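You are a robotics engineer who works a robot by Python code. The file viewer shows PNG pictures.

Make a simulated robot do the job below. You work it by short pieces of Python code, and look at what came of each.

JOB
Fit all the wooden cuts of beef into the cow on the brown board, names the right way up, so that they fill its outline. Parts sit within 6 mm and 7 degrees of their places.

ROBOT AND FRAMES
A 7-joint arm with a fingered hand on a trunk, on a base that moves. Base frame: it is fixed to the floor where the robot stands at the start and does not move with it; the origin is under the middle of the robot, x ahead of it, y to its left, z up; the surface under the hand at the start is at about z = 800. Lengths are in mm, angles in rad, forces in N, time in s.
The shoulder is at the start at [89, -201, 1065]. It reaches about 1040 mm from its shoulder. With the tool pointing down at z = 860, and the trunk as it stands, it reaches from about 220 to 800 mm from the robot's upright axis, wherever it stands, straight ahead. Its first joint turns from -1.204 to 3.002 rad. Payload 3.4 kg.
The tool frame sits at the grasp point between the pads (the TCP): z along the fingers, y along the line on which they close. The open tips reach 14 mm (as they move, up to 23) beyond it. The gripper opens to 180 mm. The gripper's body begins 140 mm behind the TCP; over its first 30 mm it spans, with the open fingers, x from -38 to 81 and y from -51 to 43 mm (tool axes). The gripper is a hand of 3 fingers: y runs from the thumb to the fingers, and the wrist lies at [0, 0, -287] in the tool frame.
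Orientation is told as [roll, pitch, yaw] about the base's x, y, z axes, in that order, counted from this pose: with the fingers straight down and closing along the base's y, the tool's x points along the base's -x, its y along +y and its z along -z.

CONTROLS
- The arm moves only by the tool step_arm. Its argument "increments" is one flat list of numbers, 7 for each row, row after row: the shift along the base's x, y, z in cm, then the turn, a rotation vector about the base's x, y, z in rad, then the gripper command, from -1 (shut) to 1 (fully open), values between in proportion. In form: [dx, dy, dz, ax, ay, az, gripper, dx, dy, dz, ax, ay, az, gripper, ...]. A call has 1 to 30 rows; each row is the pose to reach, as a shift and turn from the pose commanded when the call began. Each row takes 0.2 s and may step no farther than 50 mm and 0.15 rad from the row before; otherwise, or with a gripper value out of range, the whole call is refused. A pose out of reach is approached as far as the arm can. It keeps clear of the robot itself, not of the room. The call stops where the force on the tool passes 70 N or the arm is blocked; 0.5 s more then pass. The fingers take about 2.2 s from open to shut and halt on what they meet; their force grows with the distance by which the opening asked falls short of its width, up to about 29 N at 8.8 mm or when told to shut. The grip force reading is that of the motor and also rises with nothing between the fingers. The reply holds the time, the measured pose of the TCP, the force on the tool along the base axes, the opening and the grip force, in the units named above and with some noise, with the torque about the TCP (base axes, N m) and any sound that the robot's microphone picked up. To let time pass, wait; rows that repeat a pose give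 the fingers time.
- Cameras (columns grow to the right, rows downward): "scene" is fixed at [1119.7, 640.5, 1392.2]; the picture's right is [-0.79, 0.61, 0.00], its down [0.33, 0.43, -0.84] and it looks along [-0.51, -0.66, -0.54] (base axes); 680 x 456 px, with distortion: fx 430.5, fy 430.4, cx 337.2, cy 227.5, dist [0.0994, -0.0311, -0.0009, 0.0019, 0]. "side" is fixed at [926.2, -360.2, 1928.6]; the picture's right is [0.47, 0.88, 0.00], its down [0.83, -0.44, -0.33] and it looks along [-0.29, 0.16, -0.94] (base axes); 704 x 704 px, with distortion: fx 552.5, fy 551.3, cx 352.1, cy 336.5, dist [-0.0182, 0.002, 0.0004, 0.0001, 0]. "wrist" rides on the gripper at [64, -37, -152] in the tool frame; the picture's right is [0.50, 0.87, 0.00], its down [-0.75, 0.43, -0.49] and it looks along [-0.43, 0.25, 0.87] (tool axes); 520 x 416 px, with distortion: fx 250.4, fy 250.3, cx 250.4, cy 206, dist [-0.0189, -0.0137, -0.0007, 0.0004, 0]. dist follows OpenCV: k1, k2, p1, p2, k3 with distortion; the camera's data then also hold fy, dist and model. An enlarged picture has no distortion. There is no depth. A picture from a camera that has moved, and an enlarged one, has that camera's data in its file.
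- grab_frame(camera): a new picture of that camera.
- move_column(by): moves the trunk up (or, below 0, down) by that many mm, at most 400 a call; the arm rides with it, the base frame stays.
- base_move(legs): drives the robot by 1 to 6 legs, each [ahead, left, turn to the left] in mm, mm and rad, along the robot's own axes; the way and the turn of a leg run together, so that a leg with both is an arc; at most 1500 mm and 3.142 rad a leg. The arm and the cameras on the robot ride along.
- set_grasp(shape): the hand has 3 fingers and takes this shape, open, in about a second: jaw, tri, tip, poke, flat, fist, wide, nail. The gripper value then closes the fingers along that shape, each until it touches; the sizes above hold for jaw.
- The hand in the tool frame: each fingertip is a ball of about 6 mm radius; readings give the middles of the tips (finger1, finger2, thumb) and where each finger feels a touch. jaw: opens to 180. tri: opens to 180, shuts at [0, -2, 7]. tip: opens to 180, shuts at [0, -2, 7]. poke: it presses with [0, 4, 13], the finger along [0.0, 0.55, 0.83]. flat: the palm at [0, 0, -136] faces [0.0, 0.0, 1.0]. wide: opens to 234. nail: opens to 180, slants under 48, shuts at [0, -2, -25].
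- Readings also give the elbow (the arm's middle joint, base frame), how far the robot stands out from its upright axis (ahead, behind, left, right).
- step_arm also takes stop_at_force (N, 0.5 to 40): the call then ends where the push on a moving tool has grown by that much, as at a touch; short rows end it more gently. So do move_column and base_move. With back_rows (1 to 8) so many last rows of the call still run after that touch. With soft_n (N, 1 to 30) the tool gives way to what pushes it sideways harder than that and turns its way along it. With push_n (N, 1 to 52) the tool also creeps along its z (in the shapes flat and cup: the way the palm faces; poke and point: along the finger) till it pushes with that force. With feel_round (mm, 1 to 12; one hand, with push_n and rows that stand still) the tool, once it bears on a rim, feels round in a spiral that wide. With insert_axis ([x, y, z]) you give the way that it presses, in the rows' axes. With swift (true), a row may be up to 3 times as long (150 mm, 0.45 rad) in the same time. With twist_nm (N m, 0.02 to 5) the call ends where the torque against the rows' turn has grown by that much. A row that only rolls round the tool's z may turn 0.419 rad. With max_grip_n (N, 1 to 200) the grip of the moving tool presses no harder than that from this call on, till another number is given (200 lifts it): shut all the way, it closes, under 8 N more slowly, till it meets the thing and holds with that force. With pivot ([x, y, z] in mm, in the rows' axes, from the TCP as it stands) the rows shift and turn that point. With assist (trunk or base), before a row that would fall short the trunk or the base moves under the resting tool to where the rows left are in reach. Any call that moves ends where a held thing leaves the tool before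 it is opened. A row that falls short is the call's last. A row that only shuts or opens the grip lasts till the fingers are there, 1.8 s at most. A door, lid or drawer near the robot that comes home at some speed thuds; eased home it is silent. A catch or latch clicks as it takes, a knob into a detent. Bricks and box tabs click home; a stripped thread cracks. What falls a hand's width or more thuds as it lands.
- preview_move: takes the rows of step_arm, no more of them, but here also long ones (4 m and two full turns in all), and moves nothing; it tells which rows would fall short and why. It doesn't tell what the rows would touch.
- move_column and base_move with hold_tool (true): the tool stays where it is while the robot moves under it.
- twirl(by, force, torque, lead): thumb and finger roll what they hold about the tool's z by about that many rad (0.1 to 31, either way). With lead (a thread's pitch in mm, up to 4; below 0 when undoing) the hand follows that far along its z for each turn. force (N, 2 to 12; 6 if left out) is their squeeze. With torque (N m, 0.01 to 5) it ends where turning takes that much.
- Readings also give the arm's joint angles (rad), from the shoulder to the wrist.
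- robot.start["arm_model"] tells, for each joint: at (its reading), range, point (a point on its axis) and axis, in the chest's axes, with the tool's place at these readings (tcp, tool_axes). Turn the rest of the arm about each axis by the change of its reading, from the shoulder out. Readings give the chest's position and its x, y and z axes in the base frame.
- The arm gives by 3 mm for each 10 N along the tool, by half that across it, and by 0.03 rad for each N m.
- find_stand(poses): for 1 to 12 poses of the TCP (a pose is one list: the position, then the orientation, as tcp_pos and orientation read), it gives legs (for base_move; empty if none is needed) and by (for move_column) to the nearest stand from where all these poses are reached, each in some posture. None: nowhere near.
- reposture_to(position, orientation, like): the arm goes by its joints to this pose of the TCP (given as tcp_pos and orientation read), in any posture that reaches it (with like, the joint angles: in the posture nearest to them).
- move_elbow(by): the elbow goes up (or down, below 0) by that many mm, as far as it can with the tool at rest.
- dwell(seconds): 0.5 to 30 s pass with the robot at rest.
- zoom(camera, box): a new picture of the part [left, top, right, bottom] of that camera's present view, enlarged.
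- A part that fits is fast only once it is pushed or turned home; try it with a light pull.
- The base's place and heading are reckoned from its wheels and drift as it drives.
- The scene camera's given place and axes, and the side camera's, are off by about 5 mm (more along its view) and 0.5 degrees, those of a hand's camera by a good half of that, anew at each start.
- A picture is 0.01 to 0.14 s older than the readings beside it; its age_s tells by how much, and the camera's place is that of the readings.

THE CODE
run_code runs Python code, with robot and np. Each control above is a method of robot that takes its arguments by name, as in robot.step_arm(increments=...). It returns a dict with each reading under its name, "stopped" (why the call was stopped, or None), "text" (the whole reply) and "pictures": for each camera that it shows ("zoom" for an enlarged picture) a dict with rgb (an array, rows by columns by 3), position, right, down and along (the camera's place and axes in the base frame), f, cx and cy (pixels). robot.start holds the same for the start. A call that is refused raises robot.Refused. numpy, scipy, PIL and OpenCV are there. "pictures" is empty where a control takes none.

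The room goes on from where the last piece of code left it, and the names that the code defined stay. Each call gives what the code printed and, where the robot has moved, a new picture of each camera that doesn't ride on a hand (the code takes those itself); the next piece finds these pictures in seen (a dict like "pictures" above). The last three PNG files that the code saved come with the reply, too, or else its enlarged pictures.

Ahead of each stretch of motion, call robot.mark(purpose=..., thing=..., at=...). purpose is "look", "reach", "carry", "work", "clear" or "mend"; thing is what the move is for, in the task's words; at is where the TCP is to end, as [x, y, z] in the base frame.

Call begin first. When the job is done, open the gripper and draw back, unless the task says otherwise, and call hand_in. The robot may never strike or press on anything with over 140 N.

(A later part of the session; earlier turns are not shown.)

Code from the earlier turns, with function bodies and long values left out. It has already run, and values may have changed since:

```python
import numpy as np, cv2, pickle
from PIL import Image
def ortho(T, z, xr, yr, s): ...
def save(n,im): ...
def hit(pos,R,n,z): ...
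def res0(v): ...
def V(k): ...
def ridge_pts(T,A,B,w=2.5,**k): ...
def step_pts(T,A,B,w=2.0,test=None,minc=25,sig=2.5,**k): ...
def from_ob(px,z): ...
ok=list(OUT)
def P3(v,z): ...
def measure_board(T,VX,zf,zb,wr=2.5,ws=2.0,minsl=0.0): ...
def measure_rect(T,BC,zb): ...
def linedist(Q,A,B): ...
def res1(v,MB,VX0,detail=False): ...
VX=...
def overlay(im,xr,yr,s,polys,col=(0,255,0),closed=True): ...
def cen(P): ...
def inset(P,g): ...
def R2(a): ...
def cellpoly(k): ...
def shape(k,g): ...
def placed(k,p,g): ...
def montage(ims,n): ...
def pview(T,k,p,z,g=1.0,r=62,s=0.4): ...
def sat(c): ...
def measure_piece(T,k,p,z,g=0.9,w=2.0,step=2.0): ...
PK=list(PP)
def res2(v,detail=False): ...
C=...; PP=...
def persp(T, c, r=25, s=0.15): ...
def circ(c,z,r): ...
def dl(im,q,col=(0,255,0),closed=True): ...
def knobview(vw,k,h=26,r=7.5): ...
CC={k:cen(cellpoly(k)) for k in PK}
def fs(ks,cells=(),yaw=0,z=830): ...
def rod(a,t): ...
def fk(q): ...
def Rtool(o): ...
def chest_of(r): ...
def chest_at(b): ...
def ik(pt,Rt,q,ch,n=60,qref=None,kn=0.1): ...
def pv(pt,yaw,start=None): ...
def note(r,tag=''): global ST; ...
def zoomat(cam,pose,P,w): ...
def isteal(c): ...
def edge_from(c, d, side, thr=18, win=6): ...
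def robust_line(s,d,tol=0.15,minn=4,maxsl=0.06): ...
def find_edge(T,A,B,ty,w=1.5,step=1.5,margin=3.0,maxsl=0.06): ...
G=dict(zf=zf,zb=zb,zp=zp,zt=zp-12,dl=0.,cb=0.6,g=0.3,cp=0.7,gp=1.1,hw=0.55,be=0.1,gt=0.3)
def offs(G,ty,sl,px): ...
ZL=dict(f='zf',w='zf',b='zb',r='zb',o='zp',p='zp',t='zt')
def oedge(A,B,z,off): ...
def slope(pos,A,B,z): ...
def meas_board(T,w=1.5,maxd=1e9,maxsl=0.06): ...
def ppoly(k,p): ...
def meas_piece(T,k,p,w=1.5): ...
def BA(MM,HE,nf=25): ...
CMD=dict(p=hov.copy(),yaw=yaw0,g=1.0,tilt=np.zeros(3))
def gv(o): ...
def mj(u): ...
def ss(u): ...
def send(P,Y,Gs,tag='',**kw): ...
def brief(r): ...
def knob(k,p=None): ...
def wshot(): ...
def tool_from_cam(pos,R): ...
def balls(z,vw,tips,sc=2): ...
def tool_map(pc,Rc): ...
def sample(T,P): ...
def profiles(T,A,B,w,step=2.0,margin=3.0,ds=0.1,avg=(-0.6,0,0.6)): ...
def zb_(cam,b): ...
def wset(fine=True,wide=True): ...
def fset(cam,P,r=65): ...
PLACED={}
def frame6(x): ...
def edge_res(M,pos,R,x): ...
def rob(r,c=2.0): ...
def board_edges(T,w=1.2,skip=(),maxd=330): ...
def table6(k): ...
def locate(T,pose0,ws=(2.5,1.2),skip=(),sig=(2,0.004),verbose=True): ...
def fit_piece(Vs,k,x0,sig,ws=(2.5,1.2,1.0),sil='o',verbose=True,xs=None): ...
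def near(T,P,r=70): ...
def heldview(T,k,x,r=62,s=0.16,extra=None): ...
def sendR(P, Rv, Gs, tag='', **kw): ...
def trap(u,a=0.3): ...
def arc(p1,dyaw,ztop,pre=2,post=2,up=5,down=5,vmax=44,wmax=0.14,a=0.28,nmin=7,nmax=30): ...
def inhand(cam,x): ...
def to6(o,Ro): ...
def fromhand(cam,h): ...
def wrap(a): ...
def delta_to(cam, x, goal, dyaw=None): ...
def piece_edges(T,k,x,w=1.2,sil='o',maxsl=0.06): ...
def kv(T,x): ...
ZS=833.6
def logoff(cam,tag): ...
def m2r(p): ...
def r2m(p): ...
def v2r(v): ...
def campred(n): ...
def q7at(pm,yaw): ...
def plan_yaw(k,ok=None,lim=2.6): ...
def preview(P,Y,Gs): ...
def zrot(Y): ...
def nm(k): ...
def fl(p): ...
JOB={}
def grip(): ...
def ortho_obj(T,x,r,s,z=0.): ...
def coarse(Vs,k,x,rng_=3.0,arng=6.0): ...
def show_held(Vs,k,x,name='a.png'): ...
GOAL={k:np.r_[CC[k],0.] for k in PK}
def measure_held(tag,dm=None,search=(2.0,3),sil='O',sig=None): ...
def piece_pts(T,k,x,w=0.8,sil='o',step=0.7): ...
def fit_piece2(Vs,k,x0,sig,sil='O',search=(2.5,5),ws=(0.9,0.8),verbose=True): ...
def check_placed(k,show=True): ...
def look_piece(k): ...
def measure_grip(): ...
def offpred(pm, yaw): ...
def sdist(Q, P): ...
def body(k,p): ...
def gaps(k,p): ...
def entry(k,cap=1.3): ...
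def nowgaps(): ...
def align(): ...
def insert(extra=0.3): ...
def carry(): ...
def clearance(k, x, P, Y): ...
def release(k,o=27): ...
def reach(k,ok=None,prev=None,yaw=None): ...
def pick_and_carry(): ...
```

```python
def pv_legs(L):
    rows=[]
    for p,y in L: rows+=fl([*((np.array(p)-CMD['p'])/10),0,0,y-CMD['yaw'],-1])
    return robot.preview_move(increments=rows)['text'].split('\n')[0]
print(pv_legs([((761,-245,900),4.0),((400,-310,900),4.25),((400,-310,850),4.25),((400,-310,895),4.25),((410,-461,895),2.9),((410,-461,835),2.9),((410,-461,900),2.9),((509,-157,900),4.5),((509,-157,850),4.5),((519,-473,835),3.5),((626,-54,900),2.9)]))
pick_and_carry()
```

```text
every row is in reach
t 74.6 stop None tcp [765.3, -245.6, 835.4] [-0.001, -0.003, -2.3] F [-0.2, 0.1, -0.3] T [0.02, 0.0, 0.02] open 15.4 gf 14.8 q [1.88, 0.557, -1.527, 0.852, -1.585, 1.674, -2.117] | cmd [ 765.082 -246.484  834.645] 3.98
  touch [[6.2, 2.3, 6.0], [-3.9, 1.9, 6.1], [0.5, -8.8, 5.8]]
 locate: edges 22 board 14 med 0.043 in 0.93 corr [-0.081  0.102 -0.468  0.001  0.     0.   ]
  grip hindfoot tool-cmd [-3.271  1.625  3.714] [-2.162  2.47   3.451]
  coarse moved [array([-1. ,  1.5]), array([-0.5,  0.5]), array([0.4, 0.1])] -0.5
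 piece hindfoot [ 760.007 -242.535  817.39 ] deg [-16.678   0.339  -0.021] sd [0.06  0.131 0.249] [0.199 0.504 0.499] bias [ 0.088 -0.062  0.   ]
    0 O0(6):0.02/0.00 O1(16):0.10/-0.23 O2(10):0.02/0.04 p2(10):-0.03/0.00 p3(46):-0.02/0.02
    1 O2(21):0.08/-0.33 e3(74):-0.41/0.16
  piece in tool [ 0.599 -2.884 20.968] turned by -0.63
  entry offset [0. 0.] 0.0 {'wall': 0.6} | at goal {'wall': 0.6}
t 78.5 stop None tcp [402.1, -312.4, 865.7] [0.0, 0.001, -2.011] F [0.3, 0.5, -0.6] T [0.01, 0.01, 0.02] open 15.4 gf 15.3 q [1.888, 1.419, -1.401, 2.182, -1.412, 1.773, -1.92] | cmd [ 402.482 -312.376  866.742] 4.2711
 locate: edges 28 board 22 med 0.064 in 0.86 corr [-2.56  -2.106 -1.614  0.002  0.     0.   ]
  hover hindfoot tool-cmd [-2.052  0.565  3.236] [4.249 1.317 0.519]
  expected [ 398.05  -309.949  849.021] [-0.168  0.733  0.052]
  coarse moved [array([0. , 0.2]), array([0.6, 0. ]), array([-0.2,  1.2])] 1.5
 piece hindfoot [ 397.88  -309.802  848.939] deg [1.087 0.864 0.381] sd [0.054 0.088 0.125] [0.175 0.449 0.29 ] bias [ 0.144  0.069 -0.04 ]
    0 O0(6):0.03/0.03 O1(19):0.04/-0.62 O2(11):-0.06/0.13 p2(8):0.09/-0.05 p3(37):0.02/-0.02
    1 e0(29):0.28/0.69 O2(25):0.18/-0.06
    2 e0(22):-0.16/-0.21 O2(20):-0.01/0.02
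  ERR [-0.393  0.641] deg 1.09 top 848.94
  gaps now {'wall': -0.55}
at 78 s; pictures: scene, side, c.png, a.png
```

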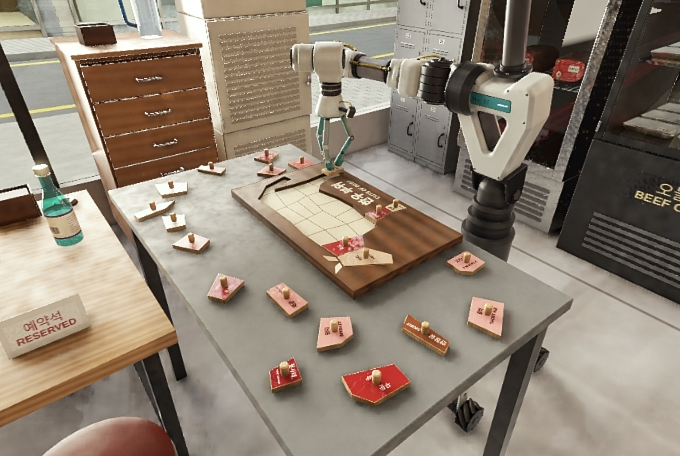

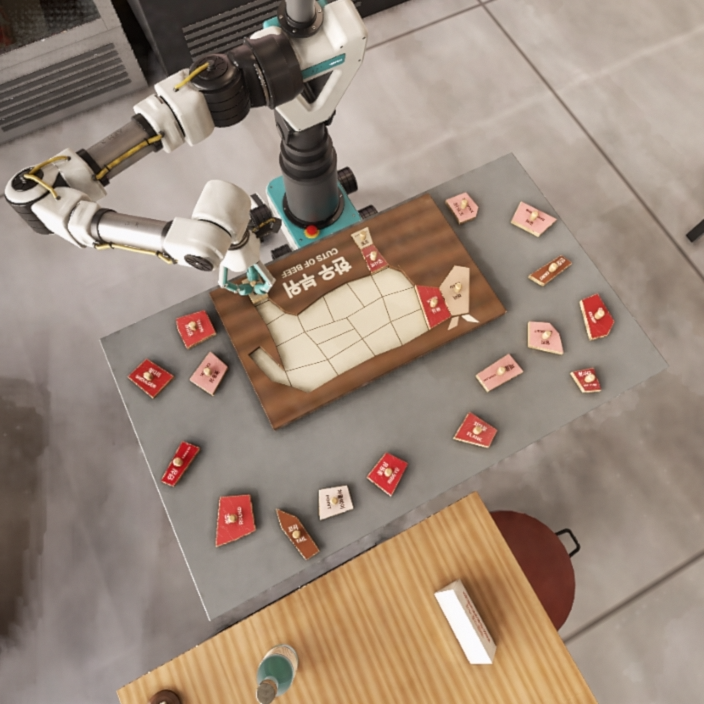

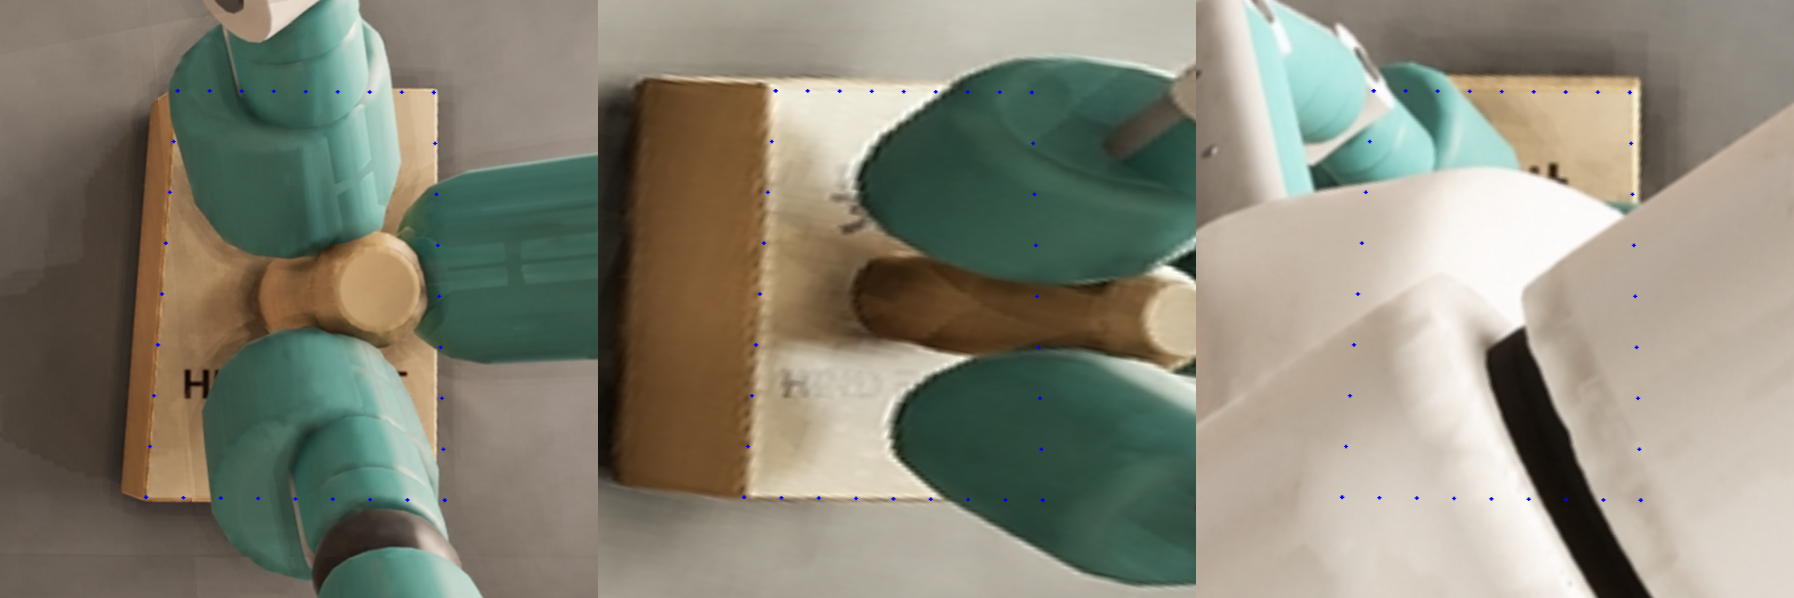

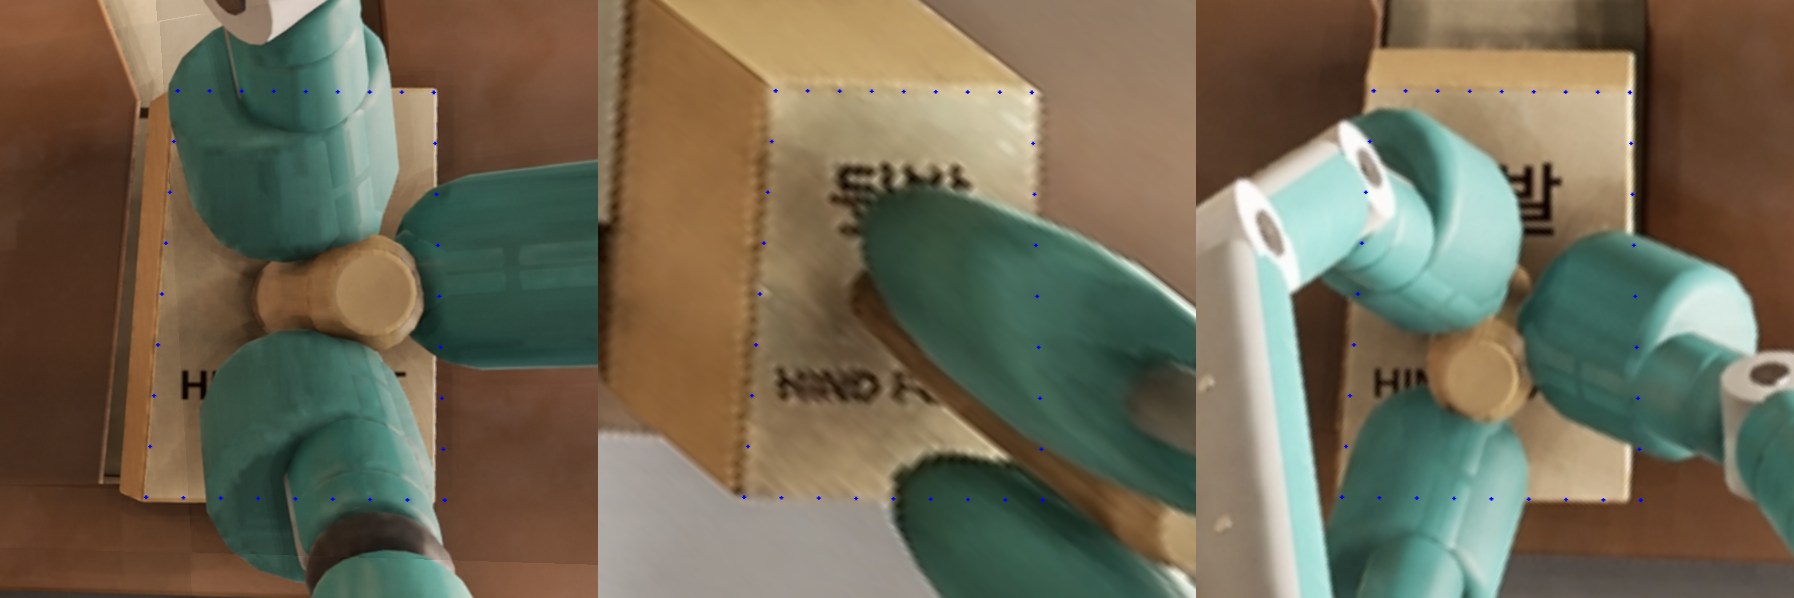

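```python
print(VX['G4'],VX['F4'],VX['G3'],VX['F3'])
VX['G4']=VX['G4']+[0,1.75]
keep=(dict(PP),dict(CC),dict(G),{k:v.copy() for k,v in C.items()},dict(VX))
for vw in ['side','scene','w0','w1','w2']:
    for ty in 'wb':
        m=find_edge(V(vw),*oedge(VX['F4'],VX['G4'],G[ZL[ty]],0),ty,w=2.5)
        if m: print(vw,ty,m['d'],round(m['sl'],2),m['cnt'],round(m['px'],2),'expected',round(float(offs(G,ty,m['sl'],m['px'])),2))
pp0={k:PP[k] for k in PK}
xr,yr=(360,670),(-400,-240)
ims=[overlay(ortho(V('side'),G['zb'],xr,yr,0.22),xr,yr,0.22,[[VX[k] for k in ok]]), overlay(ortho(V('scene'),G['zb'],xr,yr,0.22),xr,yr,0.22,[[VX[k] for k in ok]])]
save('a.png',np.hstack(ims))
ims=[heldview(V(vw),k_,table6(k_),r=r_,s=r_/300)[:598,:598] for k_,r_ in (('hindfoot',38),('tail',66)) for vw in ('side','w0','w1')]
save('b.png',montage(ims,3))
```

```text
[ 370.896 -330.366] [ 426.611 -328.871] [ 371.308 -288.893] [ 426.856 -293.202]
side w [-0.983 -1.069] 0.02 27 0.36 expected -0.76
w0 b [-0.253 -0.267] 0.27 6 0.4 expected -0.13
at 78 s; pictures: a.png, b.png
```

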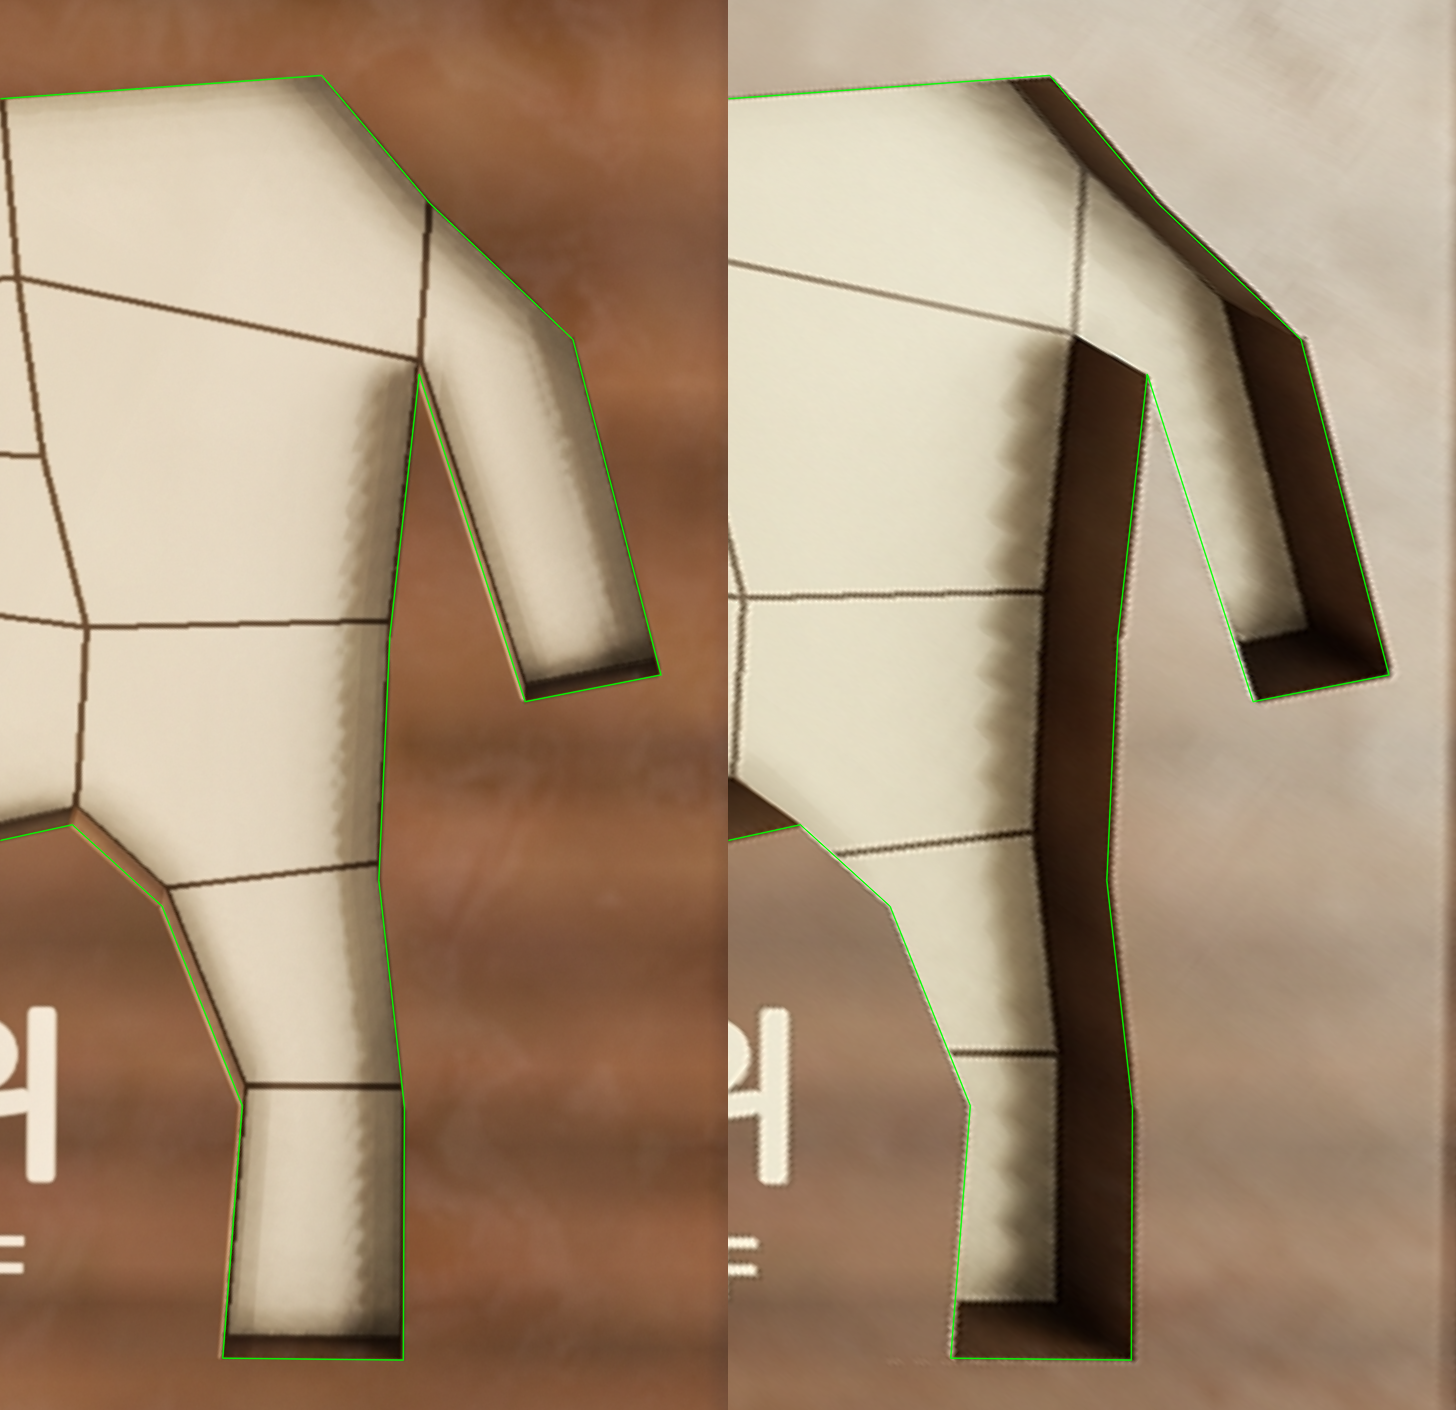

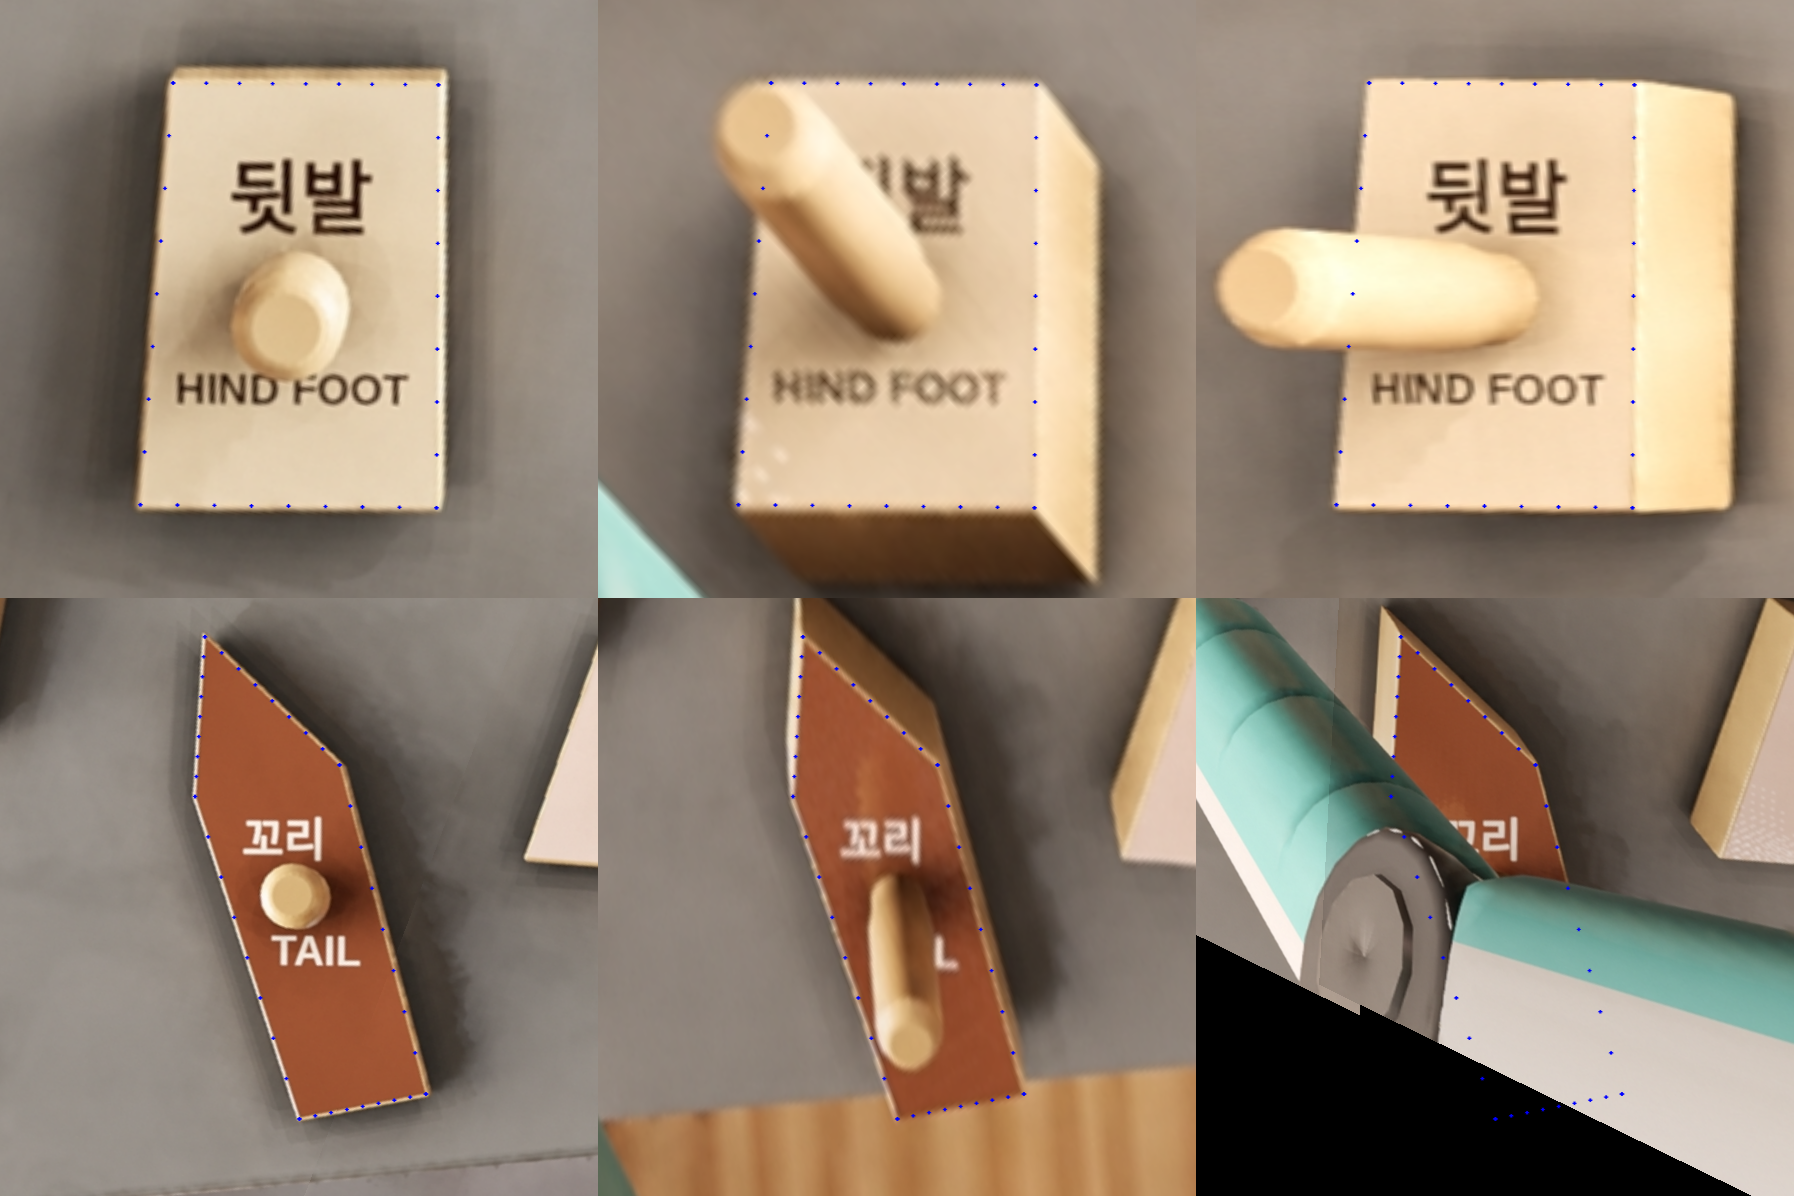

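```python
VX['G4']=VX['G4']+[0,0.08]; VX['F4']=VX['F4']+[0,0.08]
k='hindfoot'; Vs=JOB['Vs']
x,sd=fit_piece2(Vs,k,JOB['x'],[.6,.6,.8,.015,.01,.01],search=(1.0,2)); JOB.update(x=x,H=inhand(JOB['cam'],x)); nowgaps()
if align()>0.25: insert(extra=0.7)
```

```text
coarse moved [array([ 0. , -0.2]), array([ 0.4, -0.2]), array([-0.2,  0.8])] -0.5
 piece hindfoot [ 397.89  -309.845  848.966] deg [1.029 0.715 0.499] sd [0.05  0.074 0.128] [0.165 0.385 0.262] bias [0.188 0.055 0.002]
    0 O0(7):-0.01/-0.01 O1(34):0.03/0.04 O2(10):0.03/0.04 p2(7):-0.03/-0.02 p3(34):-0.01/-0.01
    1 e0(28):0.22/0.71 O2(25):0.12/-0.10
    2 e0(22):-0.24/-0.25 O2(18):-0.11/-0.09 O3(13):0.46/0.62
  gaps now {'wall': -0.46}
  entry offset [0. 0.] 0.0 {'wall': 0.6} | at goal {'wall': 0.6}
t 79.3 stop None tcp [403.2, -313.1, 862.1] [-0.006, 0.004, -2.025] F [0.2, -0.6, -0.6] T [-0.03, -0.01, -0.02] open 15.5 gf 15.0 q [1.88, 1.419, -1.405, 2.18, -1.417, 1.766, -1.909] | cmd [ 402.845 -312.999  862.175] 4.2531
  asked [ 0.362 -0.623 -4.567] -1.03
 locate: edges 27 board 20 med 0.052 in 0.85 corr [ 1.999  0.191 -1.123  0.001 -0.01   0.012]
  mouth hindfoot tool-cmd [-1.597  1.119  4.233] [5.049 4.199 3.523]
  expected [ 398.675 -309.86   845.405] [0.172 0.766 0.658]
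  coarse moved [array([0., 0.]), array([0.4, 0.2]), array([0.2, 0.8])] 0.0
 piece hindfoot [ 398.586 -309.918  844.965] deg [0.495 0.785 0.908] sd [0.052 0.074 0.128] [0.167 0.38  0.263] bias [0.253 0.057 0.003]
    0 O0(6):0.02/0.00 O1(39):0.05/-0.03 O2(10):0.05/0.06 p2(7):-0.02/-0.00 p3(28):0.01/0.01
    1 e0(30):0.80/0.05 O2(20):0.17/-0.03
    2 e0(23):0.11/0.47 O2(17):-0.05/-0.05
  ERR [0.239 0.514] deg 0.5 top 844.96
  gaps now {'wall': -0.2}
at 79 s; pictures: scene, side, a.png
```

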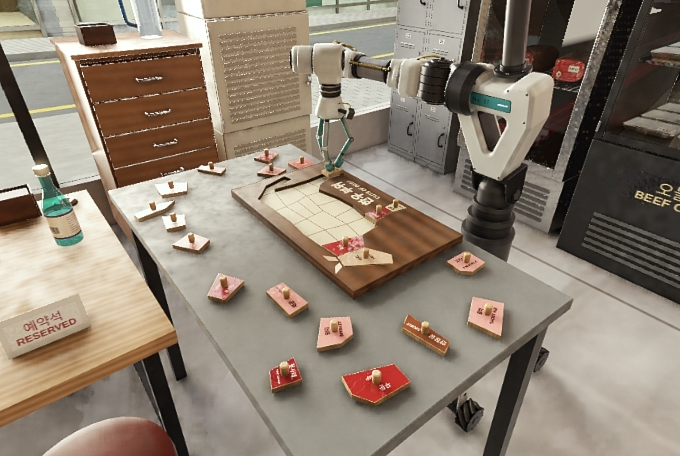

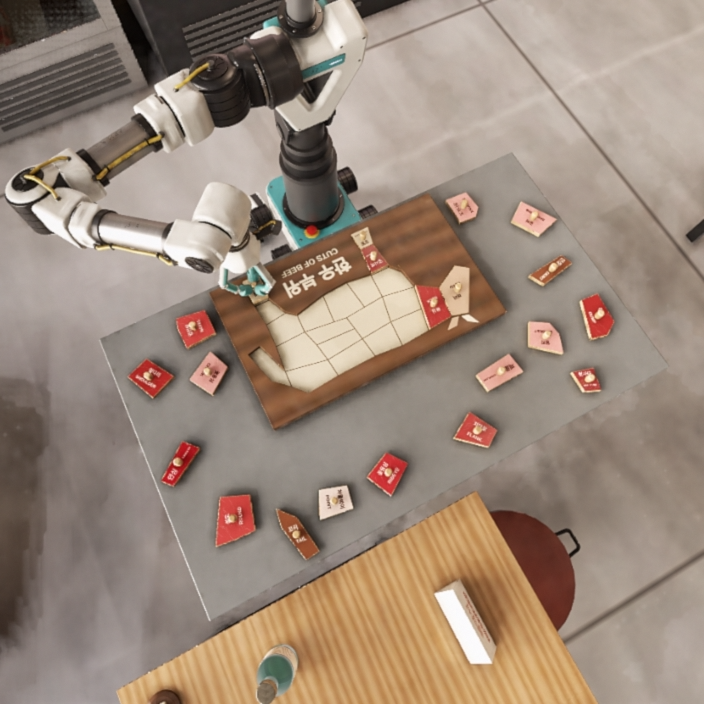

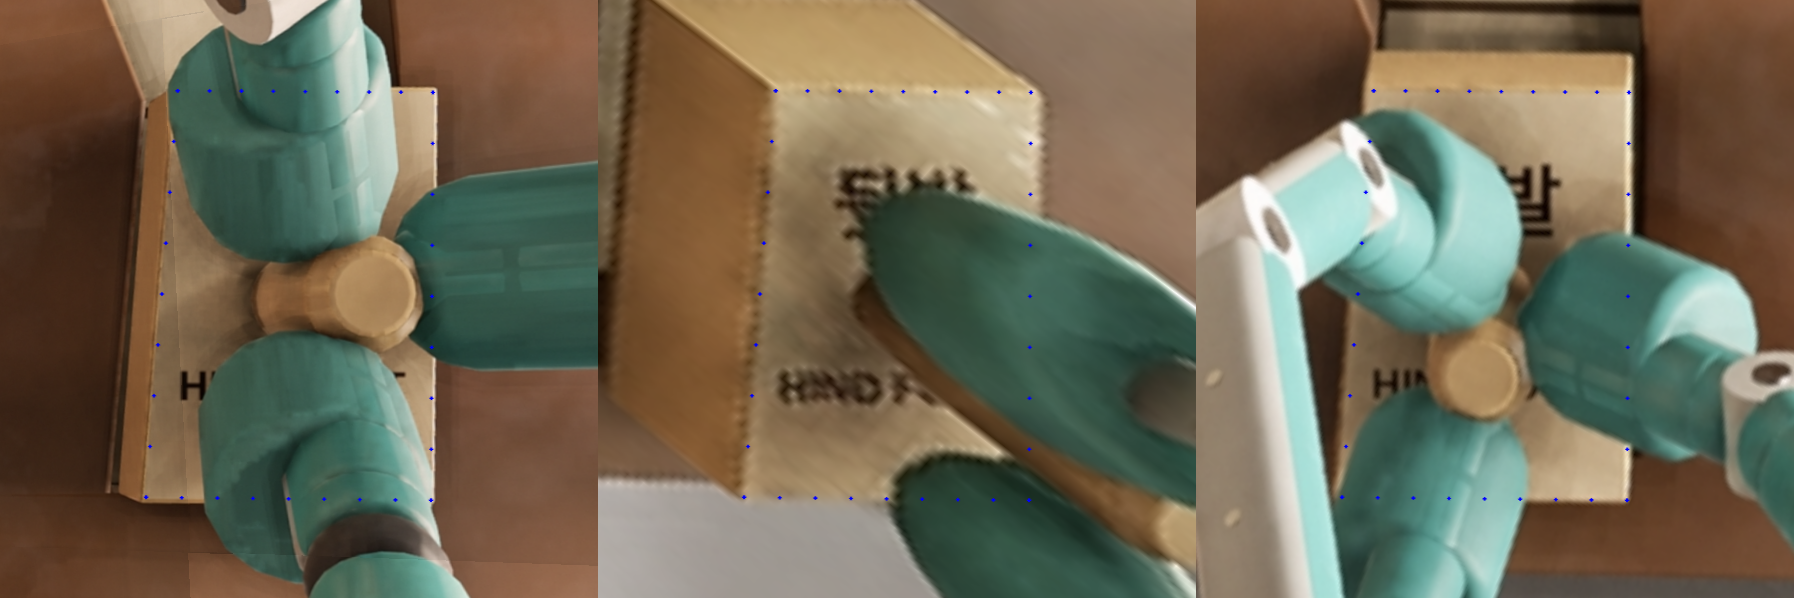

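```python
def nudge(dz=-0.6,gain=1.0):
    k=JOB['k']; e=JOB['e']; d,dy=delta_to(JOB['cam'],JOB['x'],np.r_[e[:2],JOB['x'][2]+dz,e[2]]); d[:2]*=gain; dr=v2r(d); p0=CMD['p'].copy()
    r=sendR([p0+dr*a for a in (0.6,1)],zrot([dy*a for a in (0.6,1)]),[-1]*2,'nudge '+k); brief(r); print('  asked',d,round(np.degrees(dy),2))
    measure_held('mouth2',d,search=(1.0,1.0)); return nowgaps()
if nudge(-0.7)>0.2: insert(extra=0.7)
```

```text
t 79.8 stop None tcp [401.0, -313.1, 862.0] [-0.002, 0.002, -2.035] F [-0.1, 0.3, -0.4] T [0.03, 0.0, -0.04] open 15.5 gf 14.9 q [1.88, 1.421, -1.405, 2.187, -1.422, 1.765, -1.897] | cmd [ 402.588 -313.537  861.473] 4.2445
  asked [-0.257 -0.538 -0.702] -0.5
 locate: edges 28 board 20 med 0.051 in 0.86 corr [-0.436 -1.197 -0.356 -0.004  0.     0.009]
  mouth2 hindfoot tool-cmd [-1.961  1.755  4.227] [ 1.719 -0.502  4.427]
  expected [ 398.08  -309.871  844.238] [0.052 0.6   0.634]
  coarse moved [array([-0., -0.]), array([-0.4, -0.6]), array([0. , 0.8])] -0.5
 piece hindfoot [ 397.942 -309.865  844.242] deg [-0.343  0.554  0.659] sd [0.054 0.121 0.125] [0.214 0.443 0.286] bias [0.237 0.059 0.018]
    0 O0(6):0.04/0.04 O1(30):0.06/-0.06 O2(10):0.04/0.04
    1 e0(26):0.67/0.10 O2(24):0.15/-0.04
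    2 e0(23):-0.04/0.16 O2(17):0.00/0.00
  ERR [-0.371  0.535] deg -0.34 top 844.24
  gaps now {'wall': -0.1}
at 80 s; pictures: scene, side, a.png
```

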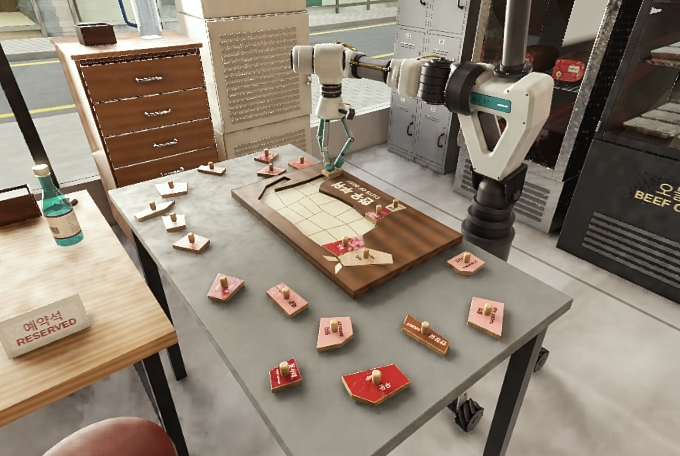

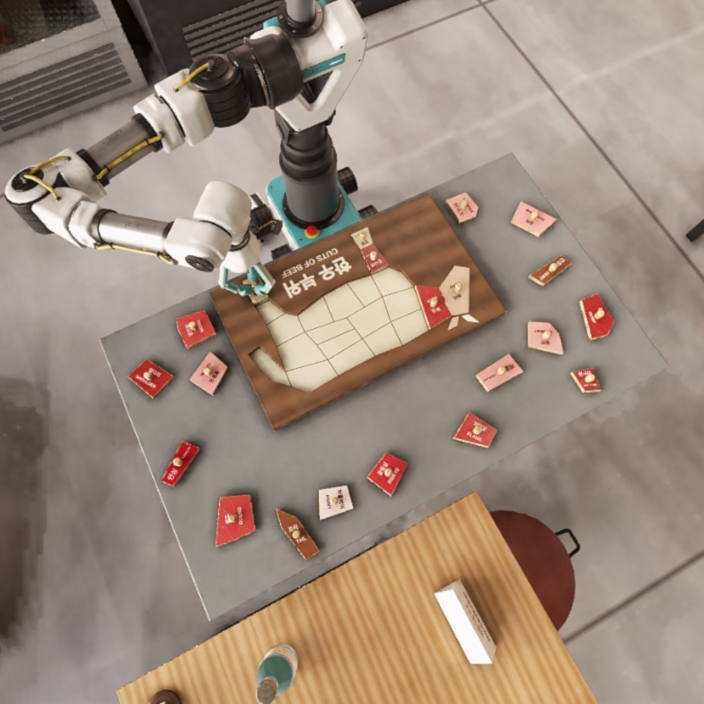

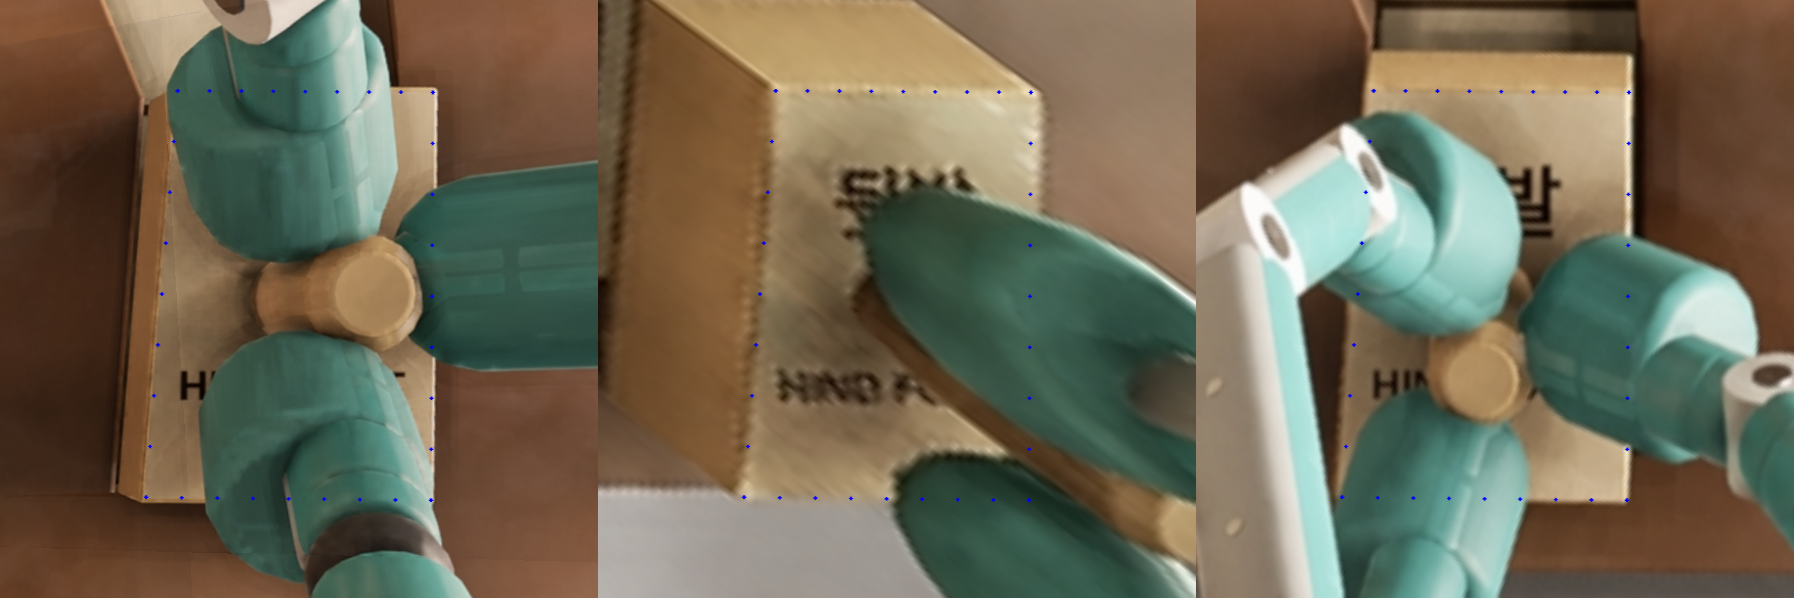

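```python
def insert(extra=0.7,first=True,gain=1.0,fstop=4):
    k=JOB['k']; g=GOAL[k]; x=JOB['x']; p0=CMD['p'].copy(); e=JOB['e']
    d,dy=delta_to(JOB['cam'],x,np.r_[g[:2],ZS-extra,g[2]]); d1,dy1=delta_to(JOB['cam'],x,np.r_[e[:2],x[2],e[2]])
    if not first: d1*=0; dy1=0
    d[:2]+=(gain-1)*d1[:2]; d1*=gain
    if abs(dy)<0.006: dy=dy1=0
    dr=v2r(d); d1=v2r(d1); n=max(4,int(np.ceil(abs(d[2])/1.8)))
    uz=trap(np.arange(1,n+1)/n,0.32); ul=ss((uz-0.3)/0.6)
    P=[p0+np.r_[d1[:2]+(dr-d1)[:2]*a,dr[2]*b] for a,b in zip(ul,uz)]
    r=sendR(P,zrot([dy1+(dy-dy1)*a for a in ul]),[-1]*n,'insert '+k,stop_at_force=fstop); brief(r); print('  asked',d,round(np.degrees(dy),2))
    measure_held('seated',d,search=(1.8,2),sil=None)
    x=JOB['x']; nowgaps(); JOB['ok']=r['stopped'] is None and abs(x[2]-ZS)<1.3 and max(abs(x[4:]))<0.04
    if JOB['ok']: PLACED[k]=np.r_[x[:2],ZS,x[3],0,0]; print('  SEATED')
    else: print('  NOT SEATED?',r['text'])
insert(gain=1.3,fstop=3)
```

```text
t 81.4 stop None tcp [402.5, -314.7, 850.8] [0.002, 0.002, -2.037] F [0.1, 0.2, 0.3] T [0.02, 0.01, -0.04] open 15.9 gf 15.4 q [1.859, 1.428, -1.414, 2.192, -1.445, 1.74, -1.901] | cmd [ 403.085 -314.21   850.13 ] 4.2445
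  asked [  0.497  -0.673 -11.343] 0.0
 locate: edges 26 board 20 med 0.045 in 0.92 corr [ 0.5    0.263 -0.199 -0.001  0.     0.002]
  seated hindfoot tool-cmd [-1.39   1.439  4.635] [ 0.37  -1.89   2.402]
  expected [ 399.043 -310.878  833.301] [-0.459  0.479  0.579]
  coarse moved [array([-0.2,  0.2]), array([0. , 0.4]), array([-0.2,  0.4])] -0.5
 piece hindfoot [ 398.84  -310.591  833.217] deg [-0.821  0.064  0.705] sd [0.124 0.082 0.171] [0.233 0.445 0.31 ] bias [0.259 0.019 0.099]
    0 p1(33):0.10/0.04 p2(8):0.08/0.10 p3(44):0.03/0.03
    1 e0(38):0.26/0.02 e2(28):-0.09/0.04
    2 e0(33):0.06/0.15 e1(34):0.05/0.08 e2(17):-0.12/-0.06 e3(32):0.31/0.49
  ERR [ 0.522 -0.26 ] deg -0.82 top 833.22
  gaps now {'wall': -0.05}
  SEATED
at 81 s; pictures: scene, side, a.png
```

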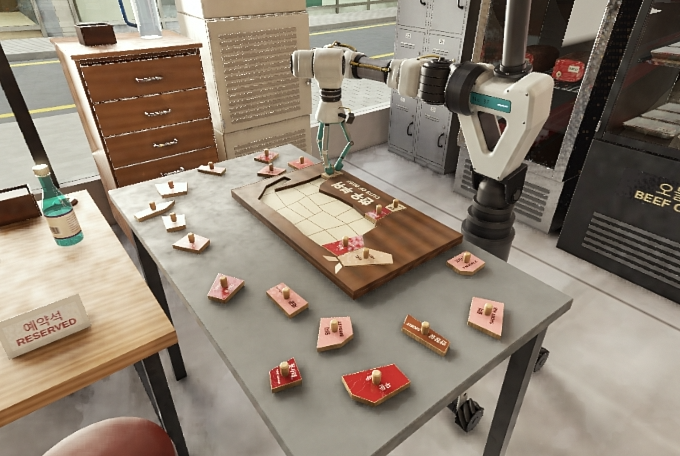

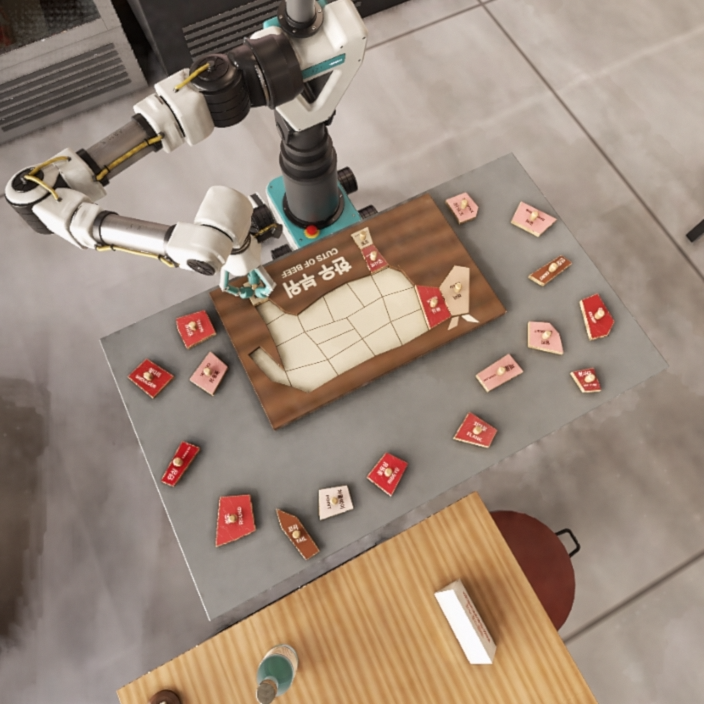

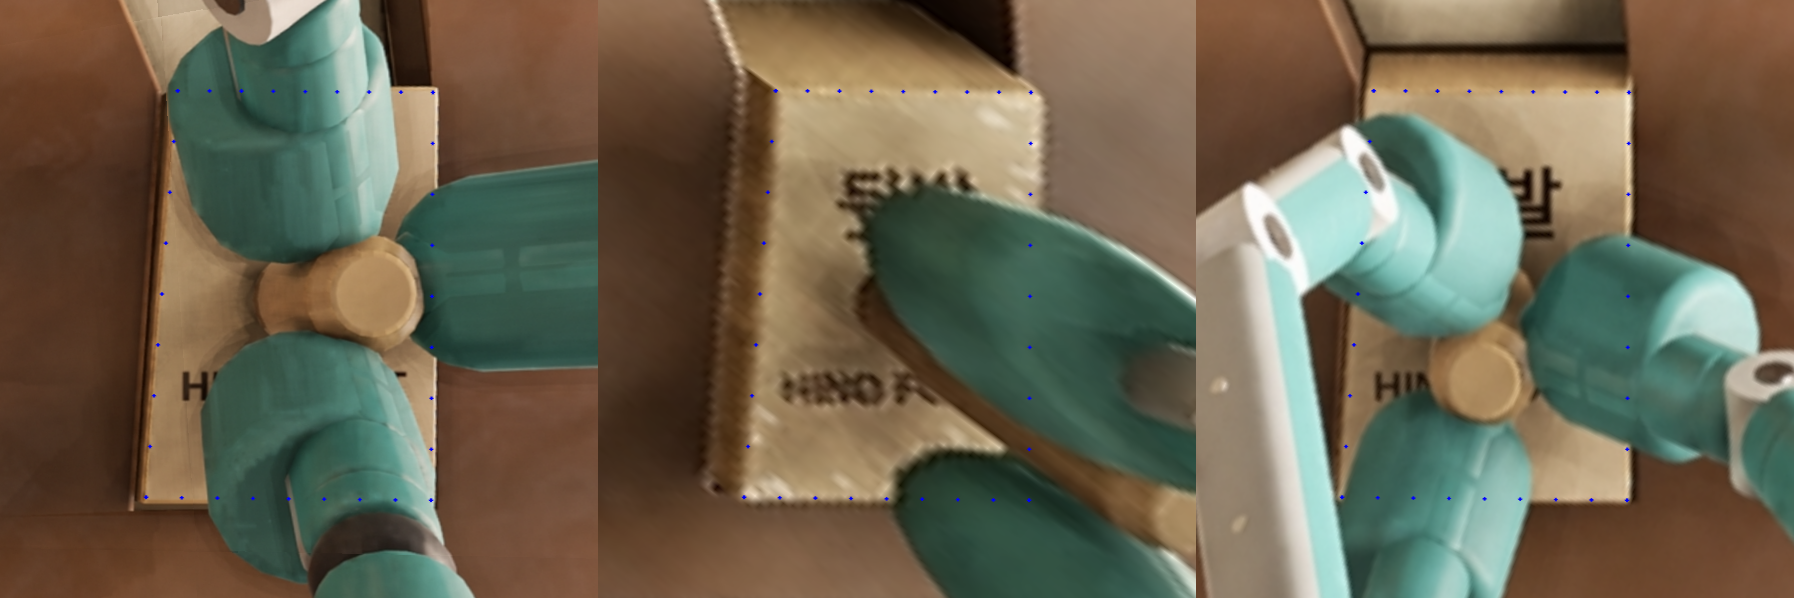

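```python
reach('navel',prev='hindfoot')
```

```text
plan navel yaw 3.54 rot 1.63 q7 -1.7 -2.58 q4 1.93 1.9 q2 1.67 0.87 err 0.0 0.0
released 26.5 [-0.3, 0.3, 1.2]
t 85.8 stop None tcp [408.7, -463.3, 833.5] [0.0, -0.001, -2.744] F [0.0, 1.1, -1.2] T [0.0, 0.0, 0.02] open 31.9 gf 0.0 q [1.78, 1.677, -1.377, 1.955, -1.511, 1.726, -1.686] | cmd [ 410.873 -462.798  834.13 ] 3.54
  after release hindfoot from its place: [0.694 0.214] -0.45 top 833.49 sd [0.215 0.175 0.225]
 locate: edges 15 board 1 med 0.121 in 0.93 corr [-2.91  -1.849 -1.975  0.001  0.002 -0.   ]
  pre navel tool-cmd [-1.727  2.159  2.955] [-1.993  3.091 -1.328]
  piece seen off by [-0.2    0.012]
  centring shift [-0.4   -0.693  0.828]
at 86 s; pictures: scene, side, b.png, a.png
```

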